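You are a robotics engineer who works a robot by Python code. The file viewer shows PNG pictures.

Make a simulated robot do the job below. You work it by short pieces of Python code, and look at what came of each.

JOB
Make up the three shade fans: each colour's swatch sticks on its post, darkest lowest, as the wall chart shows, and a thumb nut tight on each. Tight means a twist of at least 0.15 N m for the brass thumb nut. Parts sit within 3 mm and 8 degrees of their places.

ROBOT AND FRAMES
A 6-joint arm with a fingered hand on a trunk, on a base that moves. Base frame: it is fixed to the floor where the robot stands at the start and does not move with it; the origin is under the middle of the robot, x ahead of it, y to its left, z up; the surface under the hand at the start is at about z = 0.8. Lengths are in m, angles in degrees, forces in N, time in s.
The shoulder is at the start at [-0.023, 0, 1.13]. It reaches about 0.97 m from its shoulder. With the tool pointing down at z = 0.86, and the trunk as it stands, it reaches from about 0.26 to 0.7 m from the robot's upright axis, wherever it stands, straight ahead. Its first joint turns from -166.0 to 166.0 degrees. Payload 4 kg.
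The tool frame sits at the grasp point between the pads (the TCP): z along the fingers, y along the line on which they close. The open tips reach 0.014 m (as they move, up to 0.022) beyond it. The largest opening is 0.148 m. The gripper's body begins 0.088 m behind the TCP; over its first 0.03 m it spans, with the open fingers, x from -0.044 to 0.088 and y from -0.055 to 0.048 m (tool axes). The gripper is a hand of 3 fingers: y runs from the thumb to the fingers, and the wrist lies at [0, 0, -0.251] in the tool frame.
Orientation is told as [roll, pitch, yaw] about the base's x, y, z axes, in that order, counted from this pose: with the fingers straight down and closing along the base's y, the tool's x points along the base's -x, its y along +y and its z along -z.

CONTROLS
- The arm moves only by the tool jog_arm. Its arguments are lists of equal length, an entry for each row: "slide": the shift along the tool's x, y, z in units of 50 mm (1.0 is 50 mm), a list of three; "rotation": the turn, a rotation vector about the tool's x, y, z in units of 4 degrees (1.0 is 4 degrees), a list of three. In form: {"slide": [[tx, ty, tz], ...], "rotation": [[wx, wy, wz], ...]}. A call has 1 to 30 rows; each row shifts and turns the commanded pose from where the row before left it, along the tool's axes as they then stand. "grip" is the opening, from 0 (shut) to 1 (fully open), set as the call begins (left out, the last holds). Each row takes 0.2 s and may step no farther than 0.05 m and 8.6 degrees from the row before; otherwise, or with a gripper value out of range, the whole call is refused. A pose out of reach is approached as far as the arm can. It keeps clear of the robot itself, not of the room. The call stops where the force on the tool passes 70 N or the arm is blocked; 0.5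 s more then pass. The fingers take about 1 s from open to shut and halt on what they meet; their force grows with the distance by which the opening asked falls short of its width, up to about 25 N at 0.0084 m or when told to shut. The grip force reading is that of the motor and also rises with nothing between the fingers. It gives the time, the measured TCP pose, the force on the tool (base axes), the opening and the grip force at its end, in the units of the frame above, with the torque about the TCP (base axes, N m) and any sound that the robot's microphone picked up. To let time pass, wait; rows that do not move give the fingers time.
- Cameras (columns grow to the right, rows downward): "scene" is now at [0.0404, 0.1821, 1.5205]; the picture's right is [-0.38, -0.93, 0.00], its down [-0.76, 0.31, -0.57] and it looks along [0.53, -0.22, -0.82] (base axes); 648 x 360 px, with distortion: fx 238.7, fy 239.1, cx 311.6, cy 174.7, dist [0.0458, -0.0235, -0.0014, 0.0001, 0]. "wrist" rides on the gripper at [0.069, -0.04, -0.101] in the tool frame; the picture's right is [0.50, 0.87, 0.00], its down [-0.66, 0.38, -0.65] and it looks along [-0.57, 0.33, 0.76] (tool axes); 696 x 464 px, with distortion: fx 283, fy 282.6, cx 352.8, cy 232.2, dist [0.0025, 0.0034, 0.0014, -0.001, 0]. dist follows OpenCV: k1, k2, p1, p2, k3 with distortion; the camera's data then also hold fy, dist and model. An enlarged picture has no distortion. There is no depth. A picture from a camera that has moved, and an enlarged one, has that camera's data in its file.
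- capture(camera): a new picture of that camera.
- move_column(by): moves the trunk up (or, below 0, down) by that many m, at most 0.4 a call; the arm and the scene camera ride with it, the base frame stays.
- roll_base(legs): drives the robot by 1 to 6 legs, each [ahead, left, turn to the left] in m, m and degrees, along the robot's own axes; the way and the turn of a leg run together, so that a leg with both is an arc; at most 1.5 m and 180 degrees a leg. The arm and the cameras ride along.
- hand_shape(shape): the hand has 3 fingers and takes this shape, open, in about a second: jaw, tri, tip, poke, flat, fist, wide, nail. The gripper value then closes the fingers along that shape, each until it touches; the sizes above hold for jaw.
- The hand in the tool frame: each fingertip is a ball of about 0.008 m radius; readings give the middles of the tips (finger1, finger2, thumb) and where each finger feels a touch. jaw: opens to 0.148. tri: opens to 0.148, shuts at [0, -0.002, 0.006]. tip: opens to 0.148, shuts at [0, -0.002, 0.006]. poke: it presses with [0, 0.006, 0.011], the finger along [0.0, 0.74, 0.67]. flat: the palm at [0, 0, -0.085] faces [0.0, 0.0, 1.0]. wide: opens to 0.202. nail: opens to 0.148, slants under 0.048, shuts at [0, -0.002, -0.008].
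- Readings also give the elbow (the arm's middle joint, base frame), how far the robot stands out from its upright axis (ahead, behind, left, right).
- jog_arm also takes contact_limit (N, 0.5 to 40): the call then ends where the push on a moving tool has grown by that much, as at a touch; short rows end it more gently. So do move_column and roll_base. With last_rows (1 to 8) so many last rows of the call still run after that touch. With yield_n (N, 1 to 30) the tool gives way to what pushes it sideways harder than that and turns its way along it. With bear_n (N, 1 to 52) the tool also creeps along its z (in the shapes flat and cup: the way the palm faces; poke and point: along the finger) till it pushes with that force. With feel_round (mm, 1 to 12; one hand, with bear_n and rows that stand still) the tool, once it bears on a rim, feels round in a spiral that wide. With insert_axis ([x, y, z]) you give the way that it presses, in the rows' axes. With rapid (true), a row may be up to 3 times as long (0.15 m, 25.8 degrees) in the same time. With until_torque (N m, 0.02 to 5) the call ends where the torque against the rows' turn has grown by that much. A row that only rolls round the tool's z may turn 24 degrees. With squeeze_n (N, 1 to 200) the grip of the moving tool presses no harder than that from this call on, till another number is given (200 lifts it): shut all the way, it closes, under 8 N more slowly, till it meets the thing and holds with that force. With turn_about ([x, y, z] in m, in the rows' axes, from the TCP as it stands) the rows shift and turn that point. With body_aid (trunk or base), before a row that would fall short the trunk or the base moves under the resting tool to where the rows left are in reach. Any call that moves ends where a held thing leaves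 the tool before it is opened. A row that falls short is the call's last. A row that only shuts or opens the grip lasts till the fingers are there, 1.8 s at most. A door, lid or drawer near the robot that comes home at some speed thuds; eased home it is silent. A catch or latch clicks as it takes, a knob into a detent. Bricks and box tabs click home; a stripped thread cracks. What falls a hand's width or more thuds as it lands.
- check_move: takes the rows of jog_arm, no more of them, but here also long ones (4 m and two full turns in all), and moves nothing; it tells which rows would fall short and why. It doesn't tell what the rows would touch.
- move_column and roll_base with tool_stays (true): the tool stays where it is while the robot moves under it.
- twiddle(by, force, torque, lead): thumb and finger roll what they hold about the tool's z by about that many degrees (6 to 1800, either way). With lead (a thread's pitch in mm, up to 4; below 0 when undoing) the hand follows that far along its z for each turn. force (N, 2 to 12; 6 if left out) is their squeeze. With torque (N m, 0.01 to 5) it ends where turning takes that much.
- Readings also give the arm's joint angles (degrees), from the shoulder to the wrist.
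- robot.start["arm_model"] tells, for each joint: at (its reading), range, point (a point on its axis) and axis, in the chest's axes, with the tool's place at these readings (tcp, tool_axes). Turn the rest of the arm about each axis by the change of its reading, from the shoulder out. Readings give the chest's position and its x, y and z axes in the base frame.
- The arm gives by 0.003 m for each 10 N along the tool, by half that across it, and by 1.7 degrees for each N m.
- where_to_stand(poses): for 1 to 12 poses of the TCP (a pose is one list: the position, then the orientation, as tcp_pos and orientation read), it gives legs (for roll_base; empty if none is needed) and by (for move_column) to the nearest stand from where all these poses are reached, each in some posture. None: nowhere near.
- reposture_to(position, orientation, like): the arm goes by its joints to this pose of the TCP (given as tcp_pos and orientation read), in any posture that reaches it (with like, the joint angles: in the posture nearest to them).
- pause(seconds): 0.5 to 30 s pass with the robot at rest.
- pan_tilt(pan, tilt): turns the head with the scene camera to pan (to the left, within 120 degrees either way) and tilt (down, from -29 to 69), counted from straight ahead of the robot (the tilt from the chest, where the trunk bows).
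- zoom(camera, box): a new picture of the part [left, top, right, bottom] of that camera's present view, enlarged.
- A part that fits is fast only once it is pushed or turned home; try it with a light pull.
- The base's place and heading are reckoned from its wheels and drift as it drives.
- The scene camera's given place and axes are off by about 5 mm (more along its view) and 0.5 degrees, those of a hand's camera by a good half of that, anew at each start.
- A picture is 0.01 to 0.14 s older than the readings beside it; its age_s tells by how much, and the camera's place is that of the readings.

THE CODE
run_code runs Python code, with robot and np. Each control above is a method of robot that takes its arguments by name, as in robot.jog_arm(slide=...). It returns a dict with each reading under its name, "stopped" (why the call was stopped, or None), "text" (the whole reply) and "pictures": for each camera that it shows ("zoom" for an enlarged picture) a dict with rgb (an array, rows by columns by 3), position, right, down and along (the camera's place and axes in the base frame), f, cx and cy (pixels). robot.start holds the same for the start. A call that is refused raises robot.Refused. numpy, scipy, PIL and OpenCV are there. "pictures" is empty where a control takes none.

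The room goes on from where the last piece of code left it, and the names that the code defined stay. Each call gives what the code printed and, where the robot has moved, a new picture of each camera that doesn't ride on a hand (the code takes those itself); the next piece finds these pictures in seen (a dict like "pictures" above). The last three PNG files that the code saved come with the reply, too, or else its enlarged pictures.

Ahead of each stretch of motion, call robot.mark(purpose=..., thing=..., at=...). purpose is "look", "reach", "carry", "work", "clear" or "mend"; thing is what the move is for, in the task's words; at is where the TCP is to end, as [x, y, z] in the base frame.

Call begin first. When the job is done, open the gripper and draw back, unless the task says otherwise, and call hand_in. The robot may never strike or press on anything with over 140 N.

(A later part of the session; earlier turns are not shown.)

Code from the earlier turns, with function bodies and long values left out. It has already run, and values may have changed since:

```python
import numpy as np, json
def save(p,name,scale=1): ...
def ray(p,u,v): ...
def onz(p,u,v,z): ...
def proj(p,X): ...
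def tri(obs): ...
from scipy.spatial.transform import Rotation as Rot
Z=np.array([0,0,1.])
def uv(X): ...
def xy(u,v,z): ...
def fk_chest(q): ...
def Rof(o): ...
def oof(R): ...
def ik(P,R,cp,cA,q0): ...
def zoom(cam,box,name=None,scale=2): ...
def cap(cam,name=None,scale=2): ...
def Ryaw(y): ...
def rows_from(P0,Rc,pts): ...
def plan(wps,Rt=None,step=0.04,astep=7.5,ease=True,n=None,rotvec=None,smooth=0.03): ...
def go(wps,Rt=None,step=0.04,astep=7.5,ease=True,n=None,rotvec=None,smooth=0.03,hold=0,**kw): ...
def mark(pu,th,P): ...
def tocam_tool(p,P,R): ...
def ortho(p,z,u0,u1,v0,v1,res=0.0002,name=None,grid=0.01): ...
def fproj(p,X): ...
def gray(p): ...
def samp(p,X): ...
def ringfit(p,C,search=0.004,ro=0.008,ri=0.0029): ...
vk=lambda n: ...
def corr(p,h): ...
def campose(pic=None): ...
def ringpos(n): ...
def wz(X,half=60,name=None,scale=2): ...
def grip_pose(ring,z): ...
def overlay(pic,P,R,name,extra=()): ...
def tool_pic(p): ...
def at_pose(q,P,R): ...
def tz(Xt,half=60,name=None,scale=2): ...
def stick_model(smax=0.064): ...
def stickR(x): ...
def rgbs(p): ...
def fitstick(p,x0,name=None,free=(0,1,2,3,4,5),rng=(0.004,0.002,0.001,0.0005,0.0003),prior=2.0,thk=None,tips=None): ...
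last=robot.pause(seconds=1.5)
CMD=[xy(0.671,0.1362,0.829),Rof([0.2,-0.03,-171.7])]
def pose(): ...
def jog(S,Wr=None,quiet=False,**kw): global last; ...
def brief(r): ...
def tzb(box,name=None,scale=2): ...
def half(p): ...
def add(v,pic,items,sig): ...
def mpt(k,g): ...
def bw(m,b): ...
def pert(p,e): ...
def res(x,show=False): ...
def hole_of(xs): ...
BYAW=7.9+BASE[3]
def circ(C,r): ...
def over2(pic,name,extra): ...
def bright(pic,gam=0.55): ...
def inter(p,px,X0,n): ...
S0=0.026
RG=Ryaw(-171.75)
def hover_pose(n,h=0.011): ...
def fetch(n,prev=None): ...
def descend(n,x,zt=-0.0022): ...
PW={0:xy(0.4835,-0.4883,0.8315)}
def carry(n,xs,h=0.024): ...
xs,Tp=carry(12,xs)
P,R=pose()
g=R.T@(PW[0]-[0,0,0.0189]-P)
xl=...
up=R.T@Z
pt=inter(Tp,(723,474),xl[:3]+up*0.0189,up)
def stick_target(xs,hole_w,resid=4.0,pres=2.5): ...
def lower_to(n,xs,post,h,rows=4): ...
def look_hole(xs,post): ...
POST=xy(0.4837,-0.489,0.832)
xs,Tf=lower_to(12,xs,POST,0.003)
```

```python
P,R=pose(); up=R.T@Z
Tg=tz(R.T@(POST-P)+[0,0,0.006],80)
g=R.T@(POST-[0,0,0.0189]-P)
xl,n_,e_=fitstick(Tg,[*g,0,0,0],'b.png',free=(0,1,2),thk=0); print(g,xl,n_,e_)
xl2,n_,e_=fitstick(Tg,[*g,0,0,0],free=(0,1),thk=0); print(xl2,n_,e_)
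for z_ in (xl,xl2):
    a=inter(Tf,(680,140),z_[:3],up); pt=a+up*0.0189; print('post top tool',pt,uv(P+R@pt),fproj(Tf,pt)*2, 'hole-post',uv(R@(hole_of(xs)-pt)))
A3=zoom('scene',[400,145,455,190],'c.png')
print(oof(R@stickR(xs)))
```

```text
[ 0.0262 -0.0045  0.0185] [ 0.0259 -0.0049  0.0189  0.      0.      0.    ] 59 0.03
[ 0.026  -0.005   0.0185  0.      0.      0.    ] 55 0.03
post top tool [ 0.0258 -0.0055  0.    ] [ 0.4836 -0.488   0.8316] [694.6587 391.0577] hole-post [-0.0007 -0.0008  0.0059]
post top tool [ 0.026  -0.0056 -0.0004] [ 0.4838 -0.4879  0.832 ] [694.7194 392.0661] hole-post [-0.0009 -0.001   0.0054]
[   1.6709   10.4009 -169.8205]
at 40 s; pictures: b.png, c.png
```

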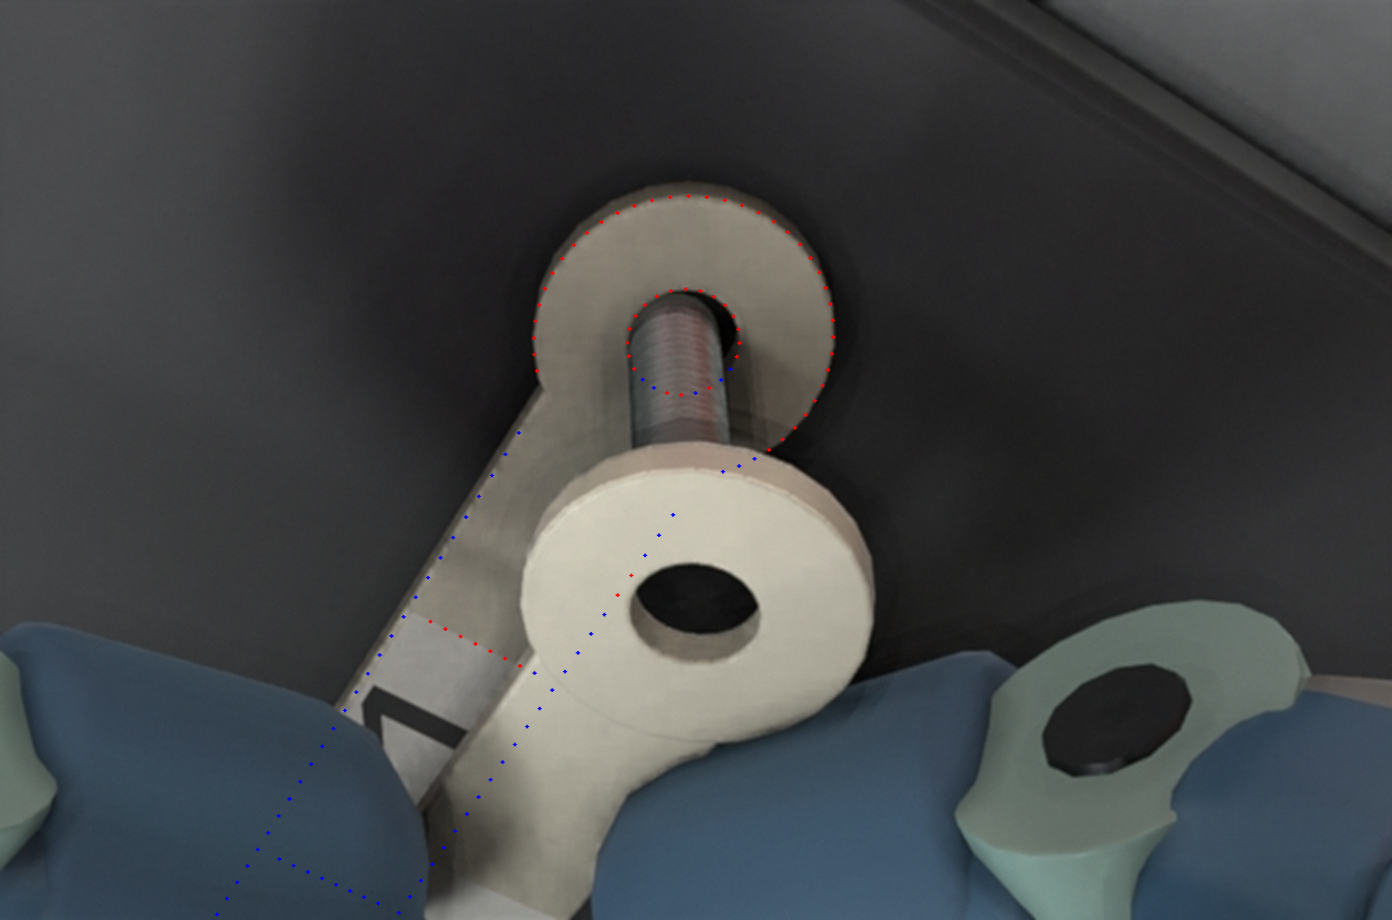

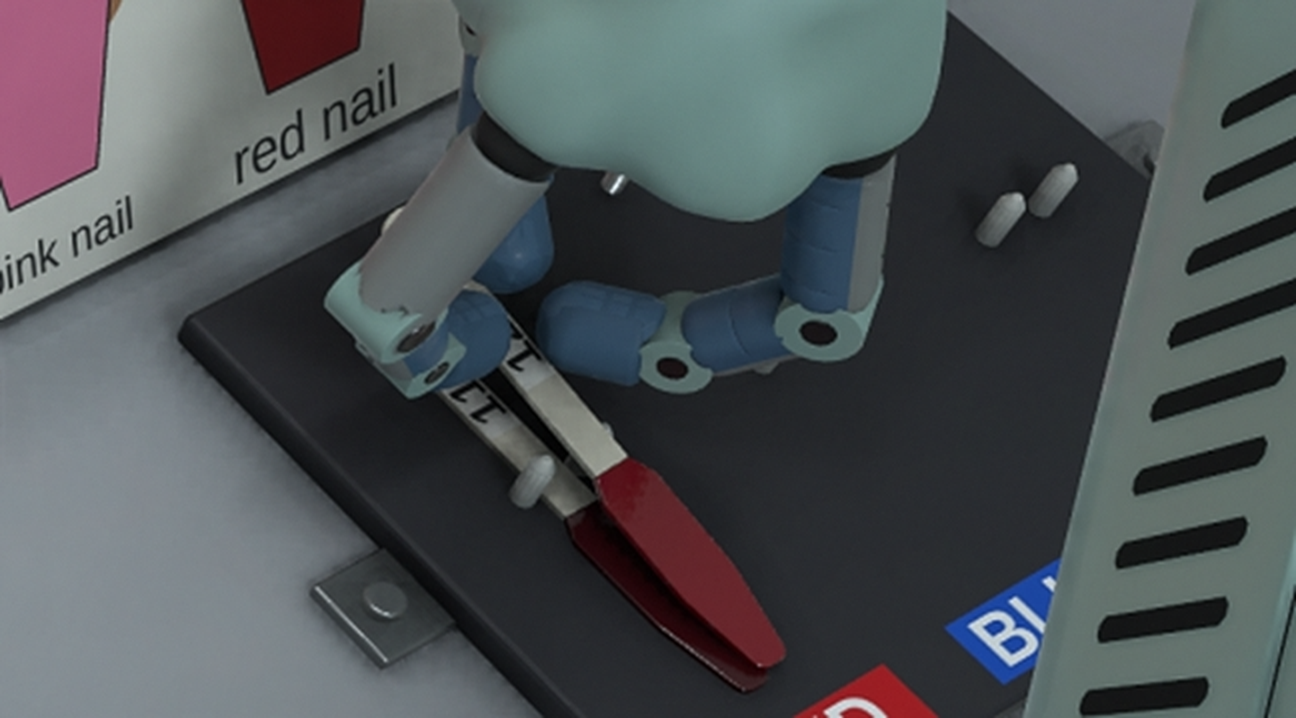

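```python
POST=xy(0.4837,-0.488,0.8318)
P,R=pose(); h=hole_of(xs); hw=P+R@h
R1=Rot.from_euler('z',-2.0,degrees=True).as_matrix()@R
def at_h(z): return POST+[0,0,z]-R1@h
mark('carry','swatch stick 12',at_h(0.0))
S,Wr=rows_from(P,R,[(at_h(0.005),R1),(at_h(0.0025),R1),(at_h(0.0005),R1)])
jog(S,Wr)
xs,Tf=look_hole(xs,POST)
A3=zoom('scene',[400,145,455,190],'c.png')
```

```text
t 40.4 uvz [ 0.4579 -0.4924  0.8257] cmd [ 0.4585 -0.4918  0.8269] ori [-0.2, -1.0, -174.1] F [0.6, 0.3, -0.5]  gap 0.0119 gf 0.9 
   tips [[0.0112, 0.0071, -0.0091], [-0.0114, 0.0062, -0.0089], [-0.0001, -0.0153, -0.0082]] touch [[0.0084, 0.0004, -0.0011], None, [0.0048, -0.0087, -0.0003]]
held [ 0.0233 -0.0045 -0.0041 -4.829   8.8907  1.2899] 41 0.055 hole-post [-0.0015 -0.0001 -0.0023]
at 40 s; pictures: scene, a.png, c.png
```

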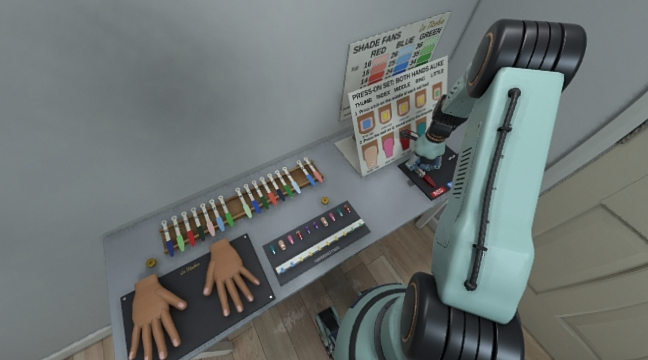

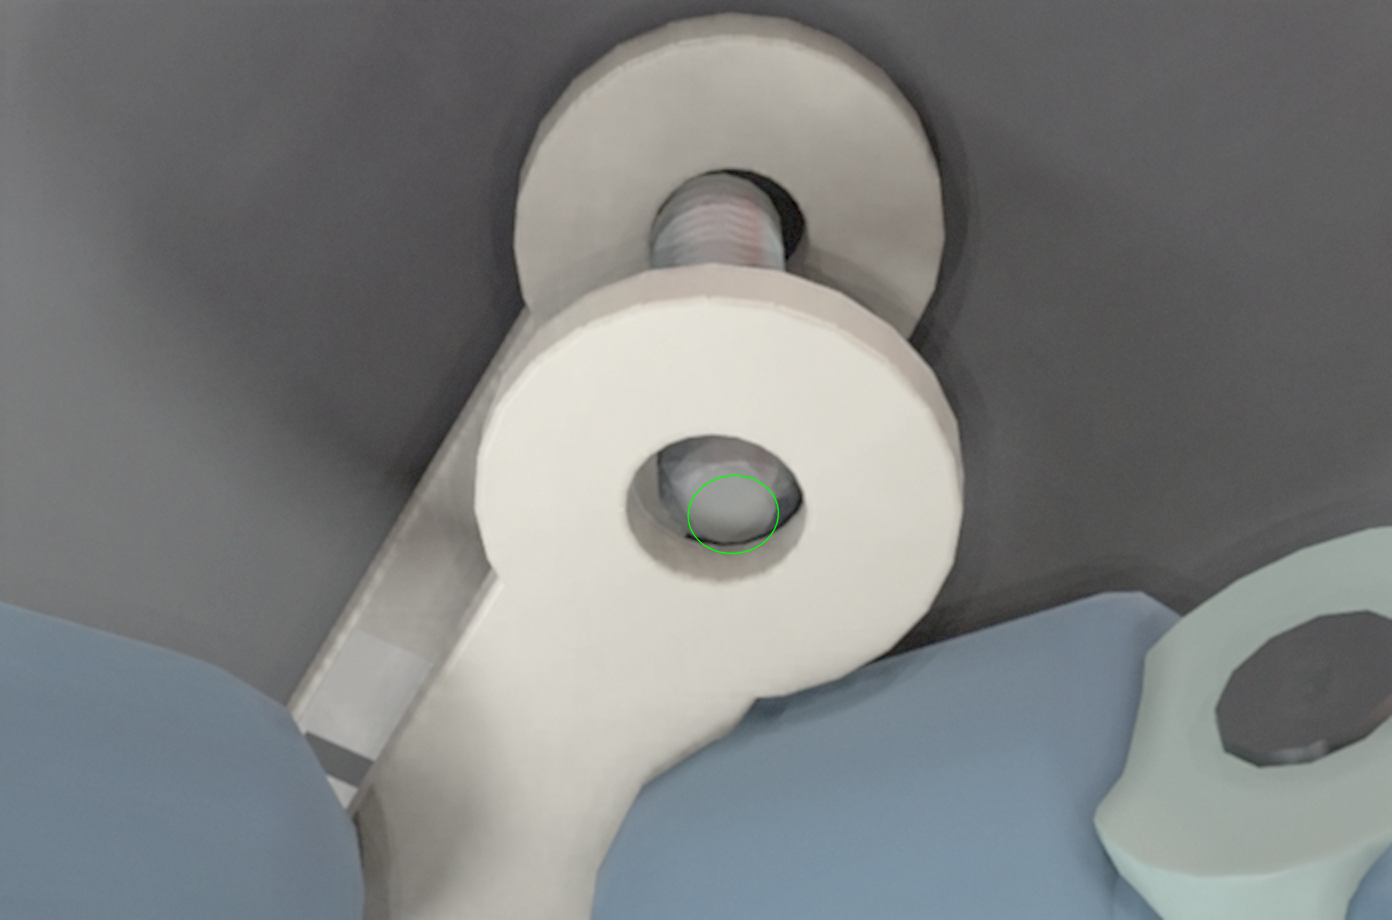

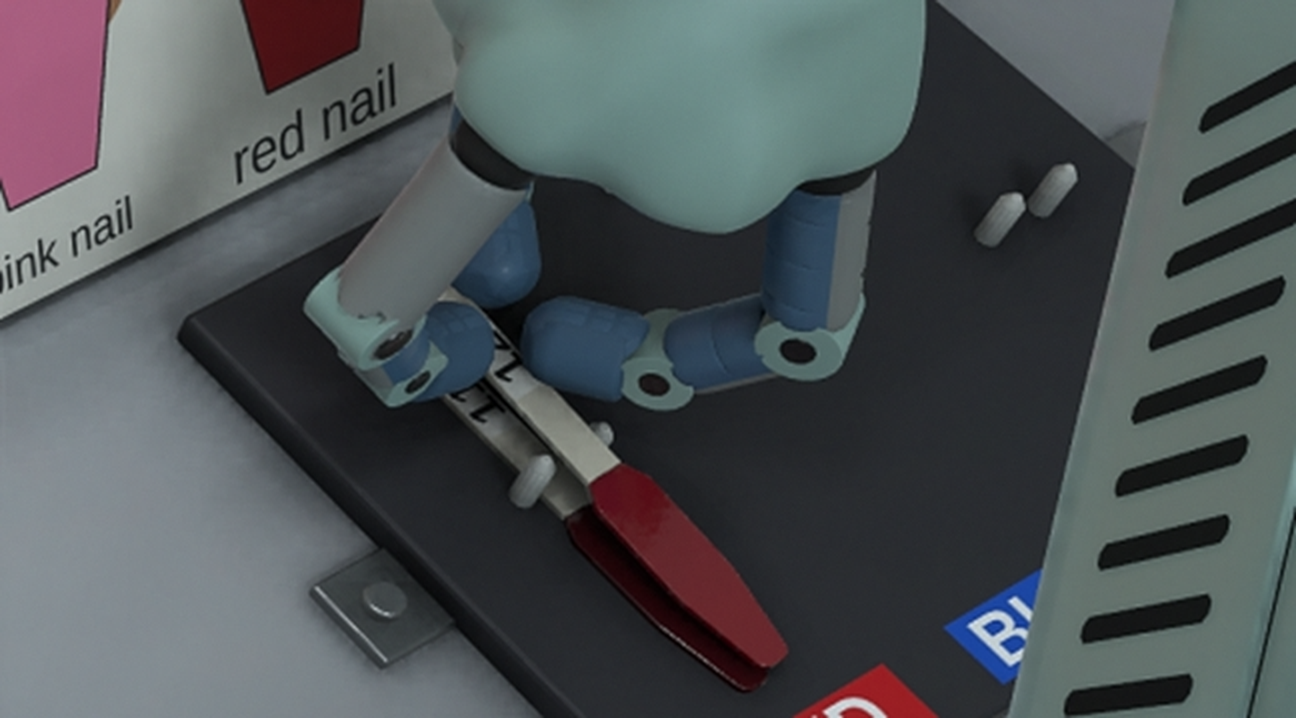

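```python
P,R=pose()
mark('carry','swatch stick 12',P+[0,0,-0.004])
go([P+xy(-0.0003,0,-0.004)],R,n=3,ease=False)
xs=np.array([0.0247,-0.0047,-0.005,-3,6,0])
xs,Tf=look_hole(xs,POST)
A3=zoom('scene',[400,145,455,190],'c.png')
```

```text
t 41.4 uvz [ 0.4575 -0.4926  0.8244] cmd [ 0.4583 -0.4918  0.8243] ori [-0.2, -1.0, -174.1] F [-0.7, -0.1, -0.8]  gap 0.0113 gf 0.0 STOP stopped in row 3: the held thing left the tool; the commanded pose is now the measured one
held [ 0.0245 -0.0046 -0.0054 -3.4266  7.6767  0.8365] 68 0.04 hole-post [-0.0005 -0.     -0.0037]
at 41 s; pictures: scene, a.png, c.png
```

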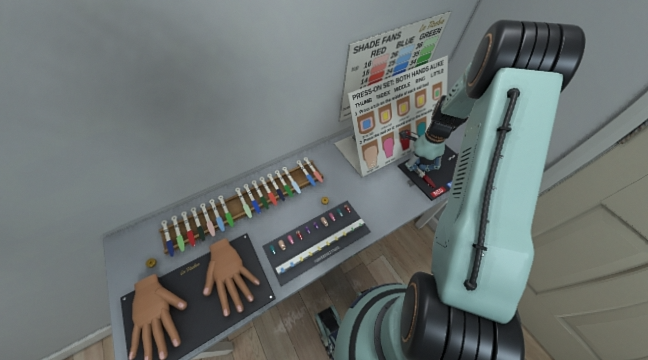

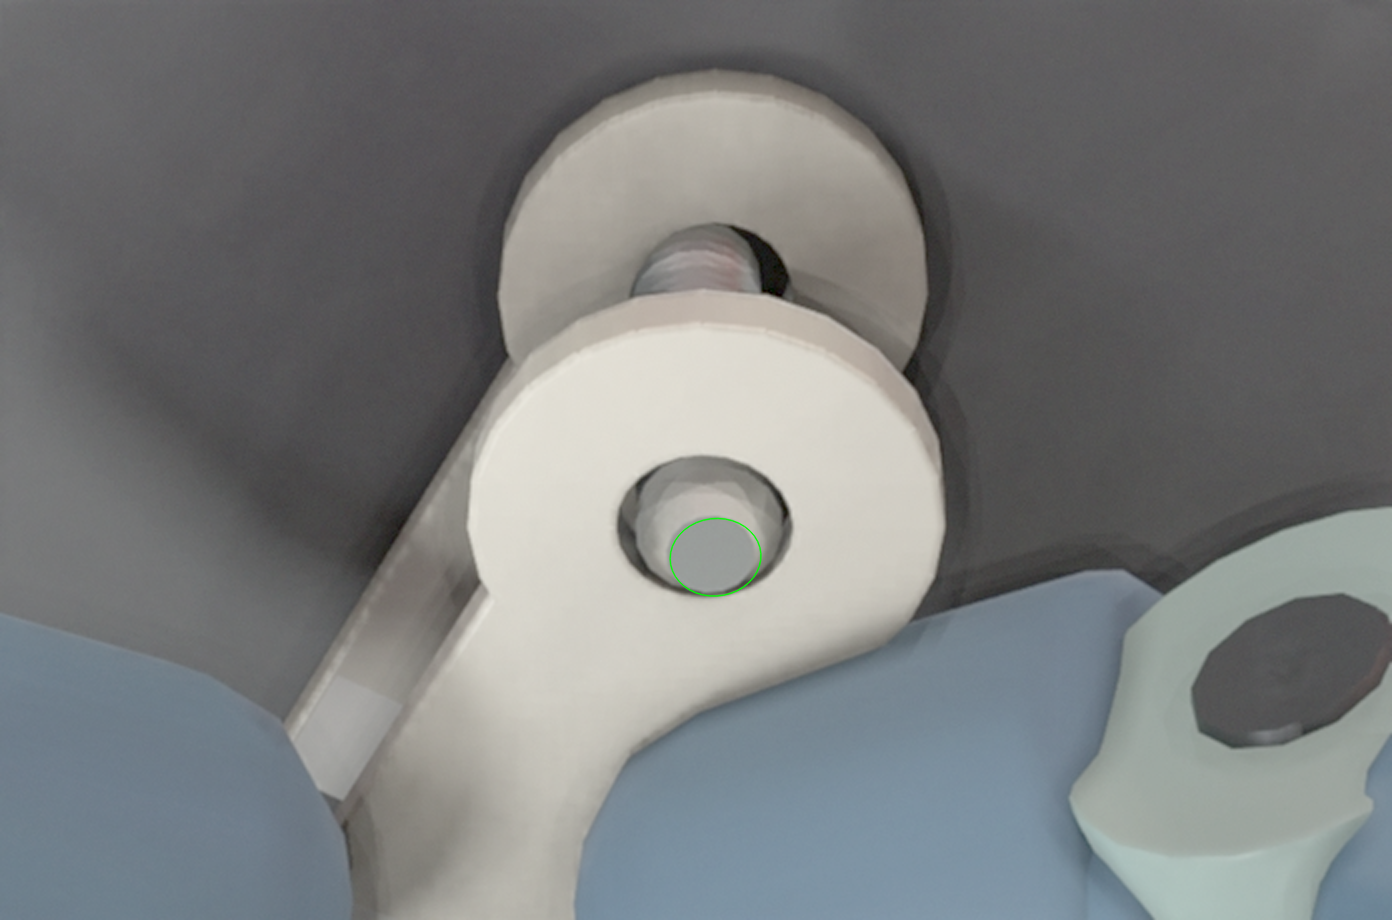

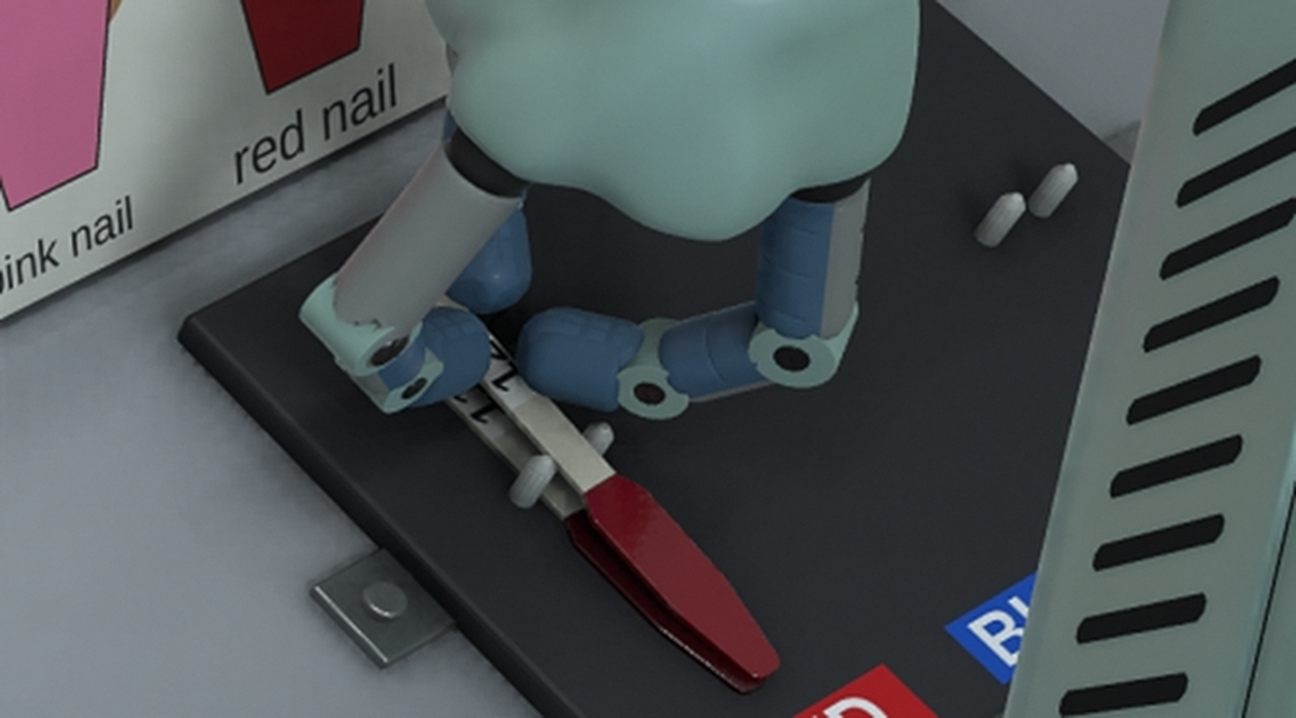

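```python
CMD[0]=CMD[0]+0.5*(np.array(last['tcp_pos'])-CMD[0]); CMD[1]=Rof([-0.2,-1.0,-174.1])
def release(n):
    mark('clear','swatch stick %d'%n,CMD[0])
    jog([[0,0,0]],grip=0.17)
    T=tz([0.005,-0.002,0.003],130); save(bright(T,0.75),'b.png',2)
    P,R=pose(); k=n//10-1; cnt=n%10
    g=R.T@(PW[k]-[0,0,0.0189-0.002*(cnt-1)]-P)
    Rl=Rot.from_matrix(R.T@Ryaw(BYAW-180)).as_euler('zyx',degrees=True)
    x,n_,e_=fitstick(T,[*g,*Rl],thk=0)
    print('lying',x,n_,e_,'expected',g,Rl,'world',oof(R@stickR(x)))
    return T
T=release(12)
A3=zoom('scene',[400,145,455,190],'c.png')
```

```text
t 42.2 uvz [ 0.4575 -0.4926  0.8244] cmd [ 0.4579 -0.4922  0.8244] ori [-0.2, -1.0, -174.1] F [0.1, 0.3, 0.5] [0.01, 0.27, 0.29] gap 0.0244 gf 0.1 
lying [ 0.0249 -0.005   0.009  -3.4255  0.9318 -0.1019] 107 0.032 expected [ 0.0256 -0.0048  0.0093] [-2.2413  1.     -0.2   ] world [  -0.102    -0.0622 -170.6761]
at 42 s; pictures: scene, b.png, c.png
```

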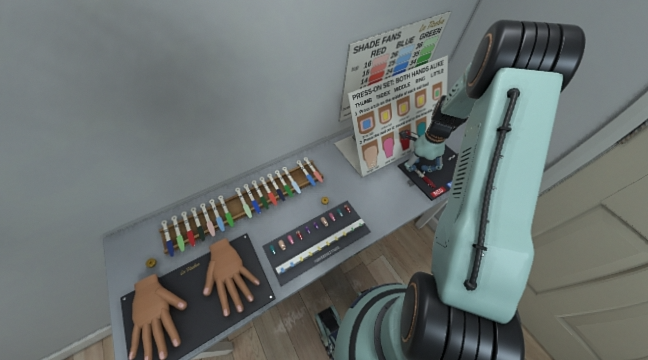

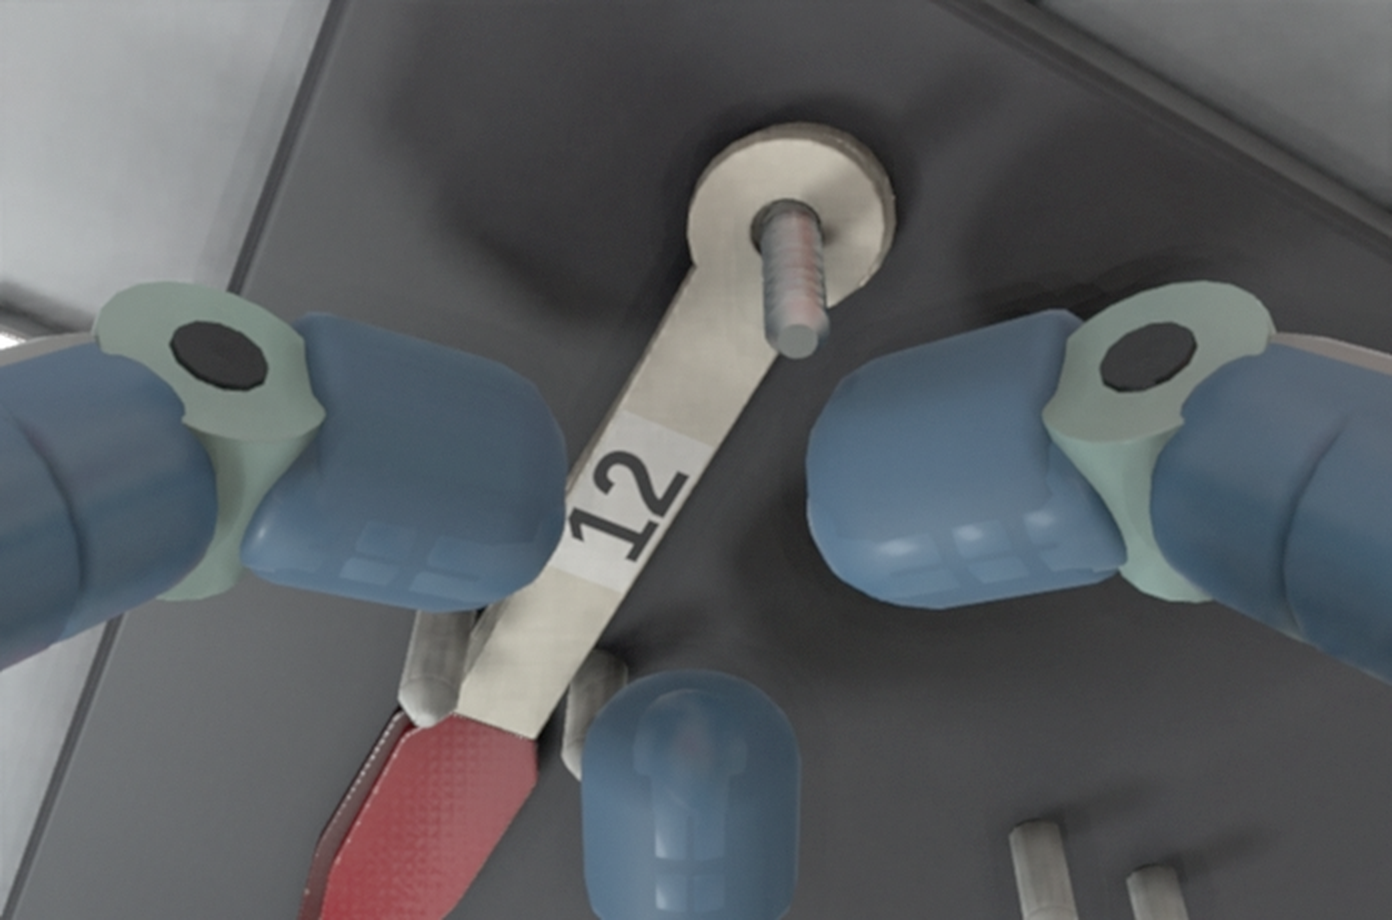

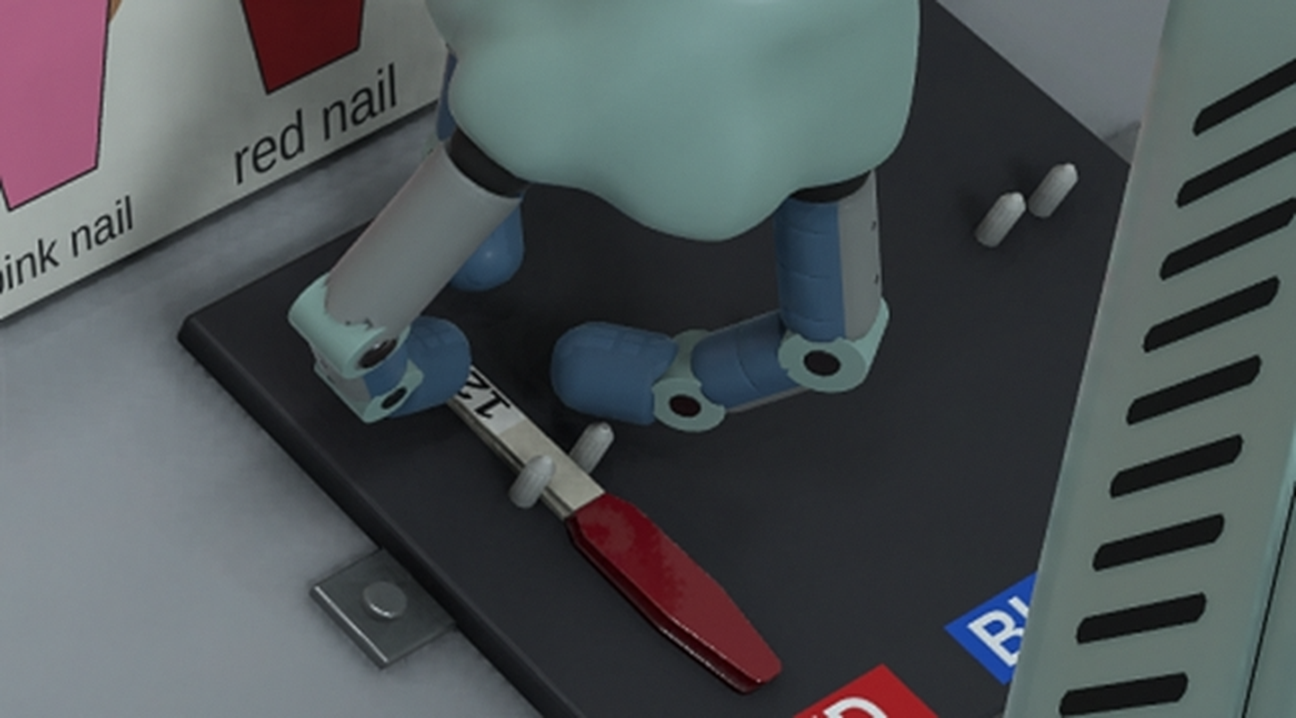

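```python
BYAW=8.35
PW[0]=xy(0.4836,-0.4880,0.8318)
for k in (1,2): PW[k]=PW[0]+0.075*k*np.array([np.sin(np.radians(8.2)),-np.cos(np.radians(8.2)),0])
Y0=-0.0041
def descend(n,x,zt=-0.0023):
    P,R=pose()
    R1=R@Rot.from_euler('z',x[3],degrees=True).as_matrix()
    P1=P+R@x[:3]-R1@np.array([S0,Y0,zt-0.0004])
    mark('reach','swatch stick %d'%n,P1)
    d=P1-P; lat=d.copy(); lat[2]=0
    S,Wr=rows_from(P,R,[(P+lat+[0,0,d[2]*0.45],R1),(P+lat+[0,0,d[2]*0.85],R1),(P1,R1)])
    jog(S,Wr)
    T=tz([0.005,0,0],120)
    x,n_,e_=fitstick(T,[S0,Y0,zt,0,0,0],free=(0,1,2,3))
    print('down',x,n_,e_)
    return x
def fetch(n):
    P,R=pose(); a=uv(P); Ph=hover_pose(n); b=uv(Ph)
    wps=[xy(a[0],a[1],0.858),xy(0.478,-0.29,0.868)]
    if b[1]>0.0: wps.append(xy(0.62,-0.03 if b[1]<0.2 else 0.05,0.872))
    wps+=[xy(b[0]-0.002,b[1]-0.004,0.858),Ph]
    mark('reach','swatch stick %d'%n,Ph)
    go(wps,RG,step=0.048,smooth=0.05,grip=0.17)
    T=tz([0.005,0,0.005],120)
    x,n_,e_=fitstick(T,[S0,Y0,0.009,0,0,0],free=(0,1,2,3)); save(T,'a.png',1)
    print('stick',n,x,n_,e_)
    assert n_>90 and abs(x[0]-S0)<0.004 and abs(x[1]-Y0)<0.004 and abs(x[2]-0.009)<0.003
    return x
def close(n,x,sq=2.5,zt=-0.0023):
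    dz=float(np.clip(x[2]-zt,-0.001,0.001))
    if abs(dz)<0.0003: dz=0
    mark('work','swatch stick %d'%n,CMD[0])
    jog([[0,0,dz/0.05],[0,0,0],[0,0,0]],grip=0.0,squeeze_n=sq)
    T=tz([0.005,0,0],120)
    xs,n_,e_=fitstick(T,[x[0],x[1],zt,0,0,0]); print('closed',xs,n_,e_)
    return xs,T
x=fetch(13); x=descend(13,x)
assert abs(x[2]+0.0023)<0.0012 and abs(x[1]-Y0)<0.0015
xs,T=close(13,x); save(T,'b.png',1)
```

```text
t 46.5 uvz [0.6669 0.2868 0.8275] cmd [0.668  0.2853 0.8257] ori [-0.3, 0.1, -171.7] F [0.1, 0.0, 0.0]  gap 0.0247 gf 0.1 
stick 13 [ 0.0272 -0.0024  0.0116  0.1578  0.      0.    ] 117 0.026
t 47.4 uvz [0.6685 0.2854 0.8133] cmd [0.6691 0.2836 0.8114] ori [-0.4, 0.2, -171.7] F [0.6, 0.0, 1.9]  gap 0.0247 gf 0.1 
   tips [[0.0172, 0.0099, -0.0082], [-0.018, 0.0101, -0.0077], [0.0001, -0.0216, -0.0085]] touch [[0.011, 0.0106, -0.0002], None, None]
down [ 0.0257 -0.0044 -0.003   0.1391  0.      0.    ] 110 0.031
t 48.7 uvz [0.6687 0.285  0.8134] cmd [0.6691 0.2836 0.8122] ori [-0.4, 0.2, -171.7] F [-0.1, 0.7, 1.2] [-0.66, -0.21, 1.93] gap 0.0093 gf 2.7 
   tips [[0.0121, 0.0069, -0.0071], [-0.0059, 0.0053, -0.0068], [0.0003, -0.0153, -0.0074]] touch [None, [-0.0054, -0.0001, -0.0003], [-0.0005, -0.0098, -0.0008]]
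closed [ 0.0302 -0.0052 -0.0023  0.1668 -0.2316  0.1233] 97 0.026
at 49 s; pictures: scene, a.png, b.png
```

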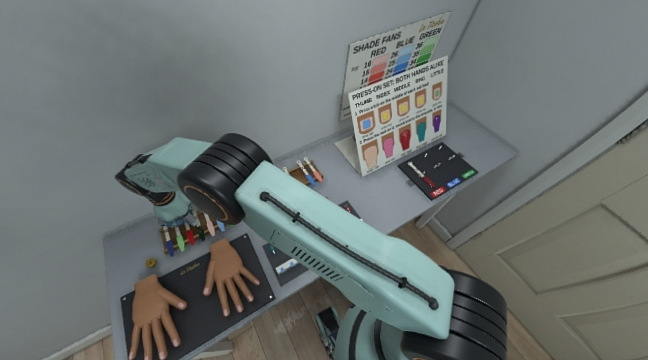

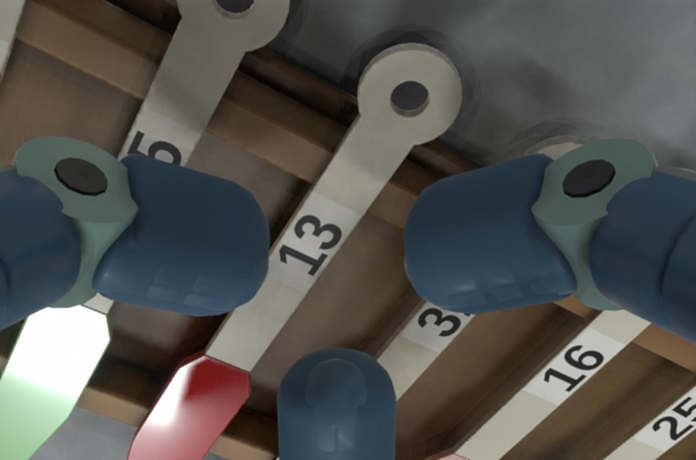

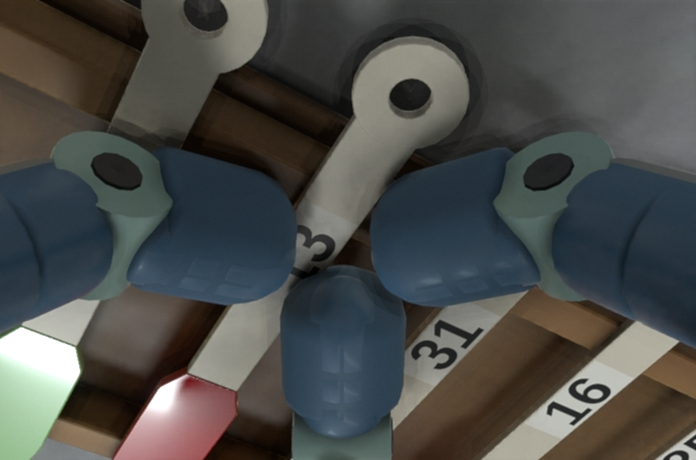

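```python
mark('carry','swatch stick 13',CMD[0]+[0,0,0.008])
r=jog([[0,0,-0.003/0.05],[0,0,-0.005/0.05]])
T=tz([0.005,0,0],120)
xs,n_,e_=fitstick(T,xs); print(xs,n_,e_); save(T,'b.png',1)
```

```text
t 49.5 uvz [0.6681 0.2853 0.8219] cmd [0.6691 0.2836 0.8202] ori [-0.4, 0.2, -171.7] F [0.0, -0.3, -0.1]  gap 0.0093 gf 2.2 
   tips [[0.0111, 0.0062, -0.0105], [-0.0056, 0.0051, -0.0088], [0.0005, -0.0147, -0.0066]] touch [None, [-0.0052, -0.0009, -0.0037], [-0.003, -0.0095, -0.0002]]
[  0.0303  -0.0053  -0.0045   0.3393   1.8157 -24.0373] 98 0.024
at 50 s; pictures: scene, b.png
```

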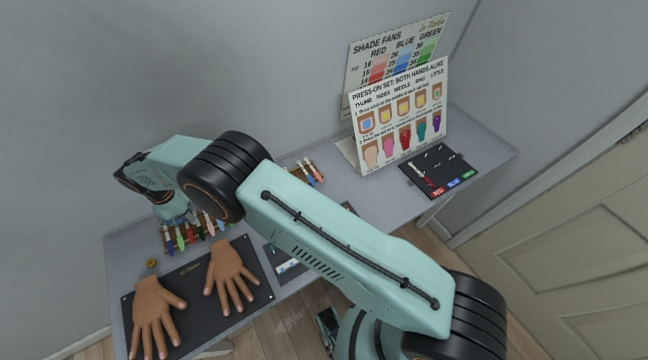

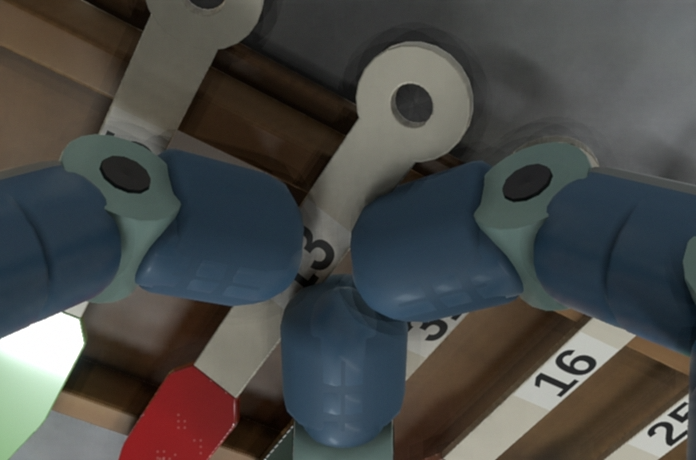

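```python
mark('mend','swatch stick 13',CMD[0]-[0,0,0.007])
jog([[0,0,0.004/0.05],[0,0,0.0028/0.05]],quiet=True)
jog([[0,0,0]],grip=0.17)
T=tz([0.005,0,0],120)
x,n_,e_=fitstick(T,[0.030,-0.005,-0.001,0,0,0],free=(0,1,2,3)); print(x,n_,e_); save(T,'b.png',1)
```

```text
t 51.2 uvz [0.6685 0.2844 0.8134] cmd [0.6691 0.2836 0.8134] ori [-0.4, 0.1, -171.7] F [0.8, 0.1, -0.3] [0.25, 0.09, 0.61] gap 0.0237 gf 0.1 
[ 0.0294 -0.0038 -0.0023  2.9165  0.      0.    ] 113 0.027
at 51 s; pictures: scene, b.png
```

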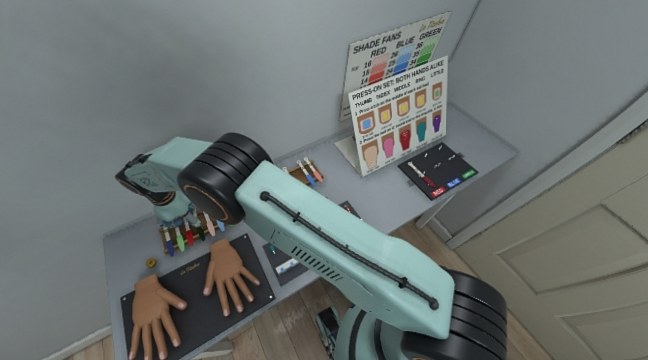

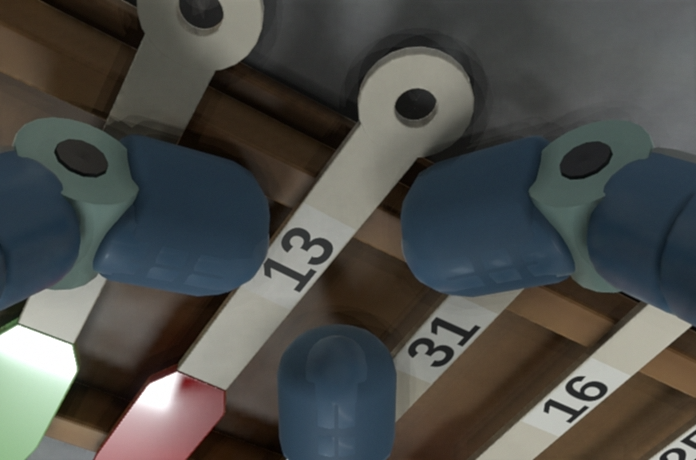

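```python
S0=0.0265
P,R=pose(); R1=R@Rot.from_euler('z',x[3],degrees=True).as_matrix()
P1=P+R@x[:3]-R1@np.array([S0,Y0,-0.0018])
mark('mend','swatch stick 13',P1)
go([P1],R1,n=2,ease=False)
T=tz([0.005,0,0],120)
x,n_,e_=fitstick(T,[S0,Y0,-0.002,0,0,0],free=(0,1,2,3)); print(x,n_,e_)
def close(n,x,sq=2.5,zt=-0.0019,g=0.071):
    dz=float(np.clip(x[2]-zt,-0.001,0.001))
    if abs(dz)<0.0003: dz=0
    mark('work','swatch stick %d'%n,CMD[0])
    jog([[0,0,dz/0.05],[0,0,0],[0,0,0]],grip=g,squeeze_n=sq)
    T=tz([0.005,0,0],120)
    xs,n_,e_=fitstick(T,[x[0],x[1],zt,0,0,0]); print('closed',xs,n_,e_)
    return xs,T
xs,T=close(13,x)
mark('carry','swatch stick 13',CMD[0]+[0,0,0.012])
r=jog([[0,0,-0.004/0.05],[0,0,-0.008/0.05]])
T=tz([0.005,0,0],120)
xs,n_,e_=fitstick(T,xs); print(xs,n_,e_); save(T,'b.png',1)
```

```text
t 52.1 uvz [0.6718 0.2865 0.8151] cmd [0.6719 0.2846 0.8138] ori [-0.3, 0.1, -174.9] F [-0.6, 0.7, 0.4]  gap 0.0238 gf 0.1 
[ 0.0261 -0.0041 -0.0019 -0.1329  0.      0.    ] 104 0.036
t 53.8 uvz [0.6716 0.2866 0.815 ] cmd [0.6719 0.2846 0.8138] ori [-0.3, 0.1, -174.9] F [-0.7, 0.1, 0.0] [0.07, -0.02, 0.0] gap 0.0116 gf 0.0 
closed [ 0.026  -0.004  -0.0016 -0.5149 -0.2199  0.0485] 89 0.022
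t 54.6 uvz [0.6713 0.2856 0.8269] cmd [0.6719 0.2846 0.8258] ori [-0.3, 0.0, -174.9] F [0.6, 0.5, -0.5]  gap 0.0106 gf 0.1 
[ 0.0263 -0.0044  0.0097 -1.047  -5.8054  0.9448] 53 0.038
at 55 s; pictures: scene, b.png
```

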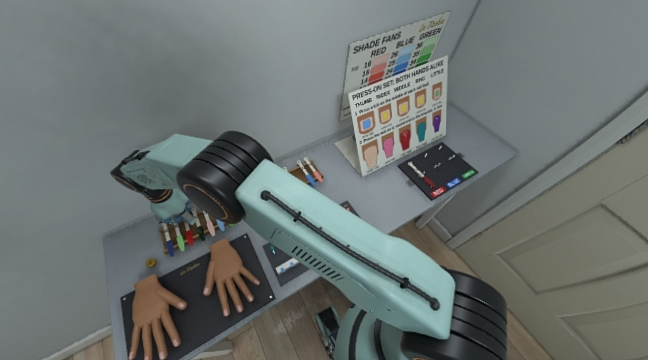

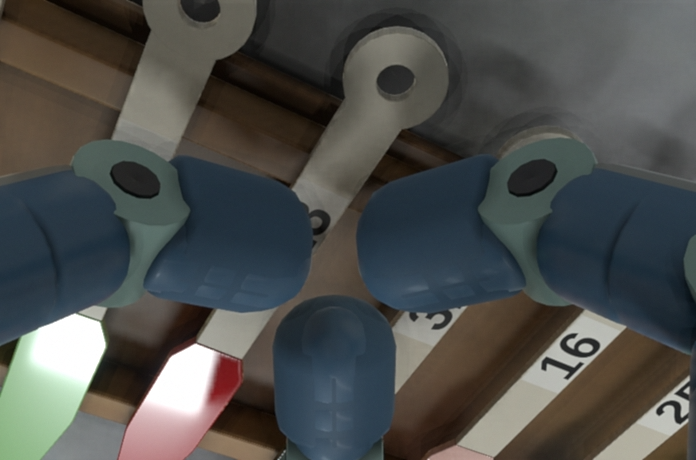

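```python
S0=0.050; Y0=-0.0041; ZT=-0.0026
def seeS(x0,free=(0,1,2,3,4,5),thk=None,name=None):
    T=tz([0.018,-0.003,0.0],135)
    x,n_,e_=fitstick(T,x0,name,free=free,thk=thk)
    return x,n_,T
x,n_,T=seeS([0.0263,-0.0044,0.010,-0.5,0,0],free=(0,1,2,3)); print(x,n_)
P,R=pose(); R1=R@Rot.from_euler('z',x[3],degrees=True).as_matrix()
P1=P+R@x[:3]-R1@np.array([S0,Y0,0.004])
mark('mend','swatch stick 13',P1)
go([P1+[0,0,0.004],P1],R1,n=4,grip=0.17)
x,n_,T=seeS([S0,Y0,0.004,0,0,0],free=(0,1,2,3),name='a.png'); print(x,n_)
print(seeS(x)[:2])
```

```text
[ 0.0263 -0.0044  0.0097 -0.652   0.      0.    ] 99
t 55.7 uvz [0.6473 0.2868 0.8215] cmd [0.6482 0.2855 0.8201] ori [0.1, 0.1, -174.3] F [0.5, 0.5, -0.2]  gap 0.0244 gf 0.1 
[ 0.0502 -0.0045  0.0047 -0.08    0.      0.    ] 106
(array([ 0.0502, -0.0046,  0.0045, -0.1107,  0.1009,  0.9493]), 108)
at 56 s; pictures: scene, a.png
```

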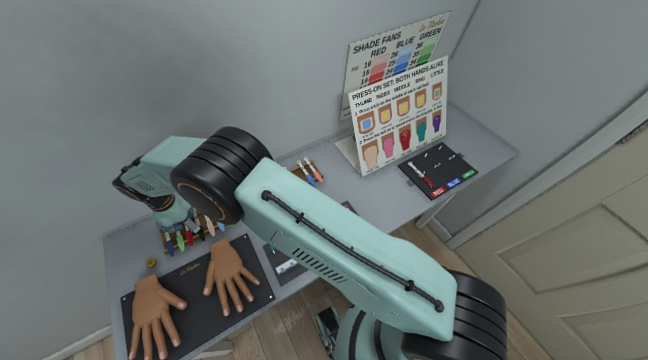

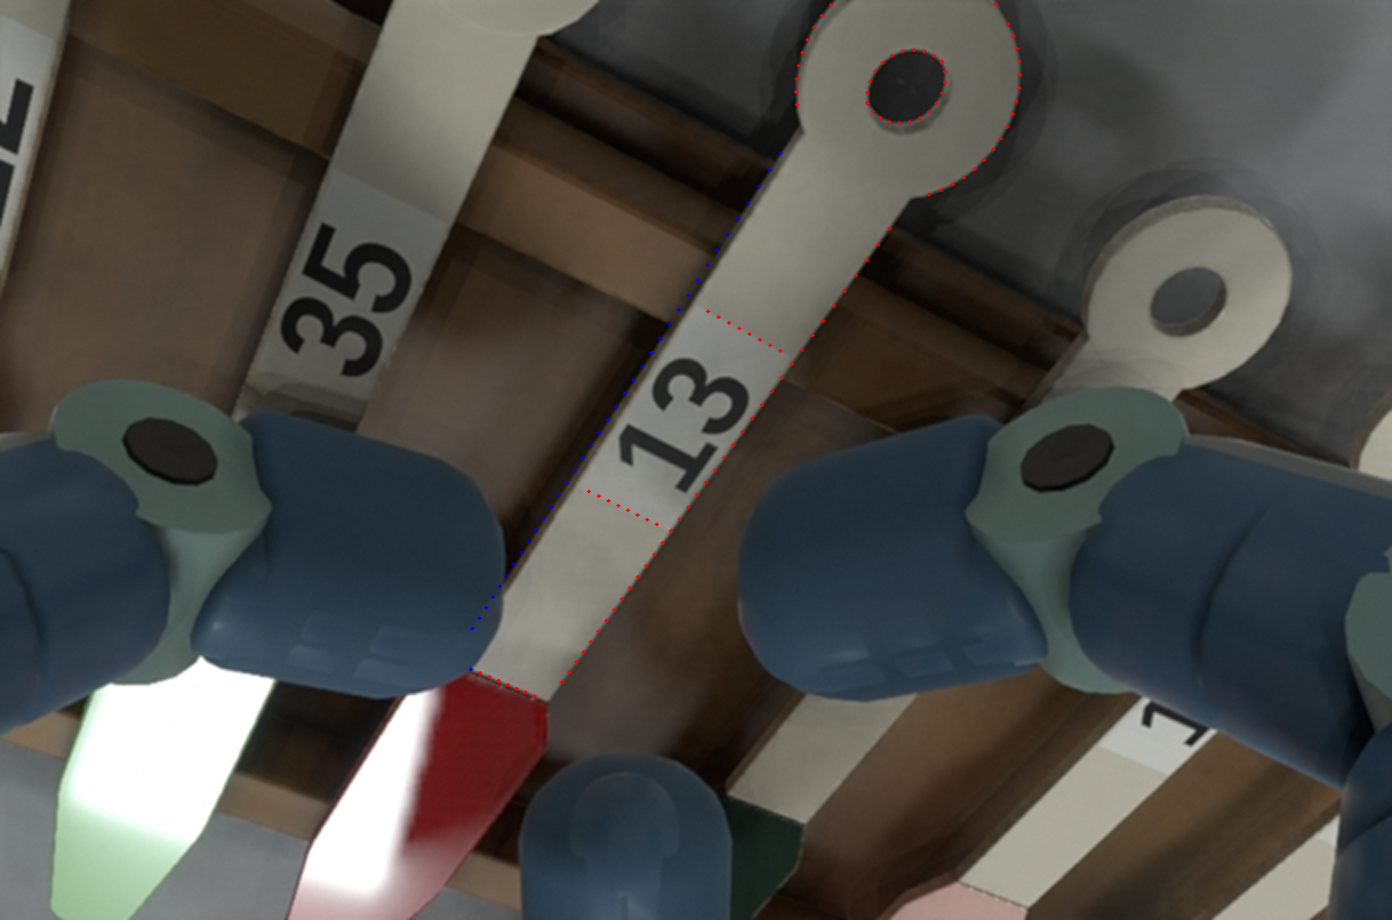

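```python
GO=0.145
def seeS(x0,free=(0,1,2,3,4,5),thk=None,name=None):
    T=tz([0.028,-0.003,0.0],135)
    x,n_,e_=fitstick(T,x0,name,free=free,thk=thk)
    return x,n_,T
def descend(n,x,zt=None):
    zt=ZT if zt is None else zt
    P,R=pose()
    R1=R@Rot.from_euler('z',x[3],degrees=True).as_matrix()
    P1=P+R@x[:3]-R1@np.array([S0,Y0,zt])
    mark('reach','swatch stick %d'%n,P1)
    d=P1-P; lat=d.copy(); lat[2]=0
    S,Wr=rows_from(P,R,[(P+lat+[0,0,d[2]*0.45],R1),(P+lat+[0,0,d[2]*0.85],R1),(P1,R1)])
    jog(S,Wr,grip=GO)
    x,n_,T=seeS([S0,Y0,zt,0,0,0],free=(0,1,2,3))
    print('down',x,n_)
    return x
def close(n,x,sq=2.0,g=0.066):
    dz=float(np.clip(x[2]-ZT,-0.001,0.001))
    if abs(dz)<0.0004: dz=0
    mark('work','swatch stick %d'%n,CMD[0])
    jog([[0,0,dz/0.05],[0,0,0],[0,0,0]],grip=g,squeeze_n=sq)
    xs,n_,T=seeS([x[0],x[1],ZT,0,0,0]); print('closed',xs,n_)
    return xs,T
x=descend(13,x)
assert abs(x[2]-ZT)<0.0012
xs,T=close(13,x); save(T,'a.png',1)
```

```text
t 56.6 uvz [0.6476 0.2864 0.8138] cmd [0.6484 0.2859 0.8128] ori [0.1, 0.0, -174.3] F [-0.6, -0.3, 0.3]  gap 0.0212 gf 0.1 
down [ 0.0495 -0.0048 -0.0024 -0.0703  0.      0.    ] 116
t 57.8 uvz [0.6475 0.2864 0.8139] cmd [0.6484 0.2859 0.8128] ori [0.1, 0.1, -174.3] F [1.2, -0.6, 0.4] [0.26, -0.19, 0.31] gap 0.0118 gf 2.4 
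   tips [[0.0113, 0.0077, -0.0083], [-0.011, 0.0071, -0.008], [0.0005, -0.015, -0.0082]] touch [[0.0089, 0.0004, -0.0013], [-0.0094, 0.0004, -0.0007], [-0.0002, -0.0101, -0.0012]]
closed [ 0.0499 -0.0042 -0.0026 -0.2441  0.0959 -0.0009] 101
at 58 s; pictures: scene, a.png
```

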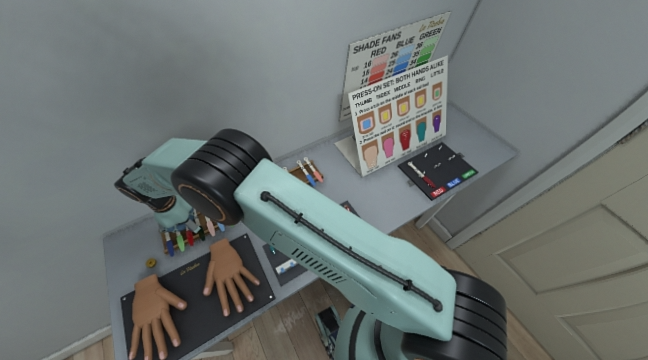

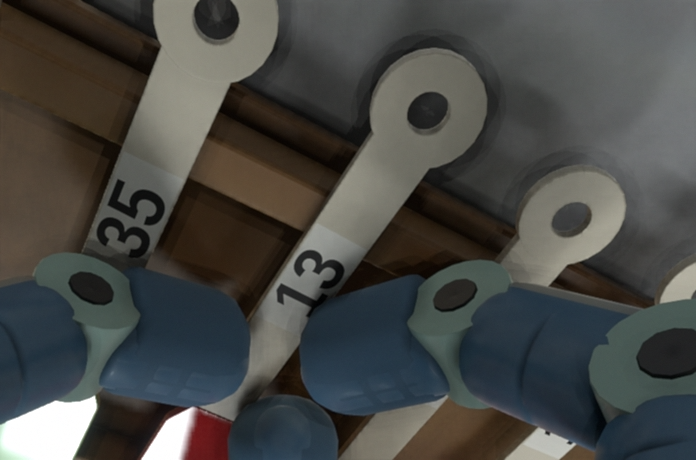

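```python
mark('carry','swatch stick 13',CMD[0]+[0,0,0.02])
r=jog([[0,0,-0.004/0.05],[0,0,-0.008/0.05],[0,0,-0.008/0.05]])
xs,n_,T=seeS(xs); print(xs,n_); save(T,'a.png',1)
```

```text
t 58.9 uvz [0.6477 0.2864 0.8325] cmd [0.6484 0.2859 0.8328] ori [0.1, 0.1, -174.3] F [-0.3, 0.0, -0.7]  gap 0.0118 gf 2.4 
   tips [[0.0102, 0.007, -0.0091], [-0.0107, 0.0073, -0.0092], [0.0005, -0.015, -0.0082]] touch [[0.0083, 0.0003, -0.0018], [-0.0081, -0.0001, -0.0008], [-0.001, -0.01, -0.001]]
[ 0.0498 -0.0041 -0.0026  2.2539 -0.4945 -1.2114] 85
at 59 s; pictures: scene, a.png
```

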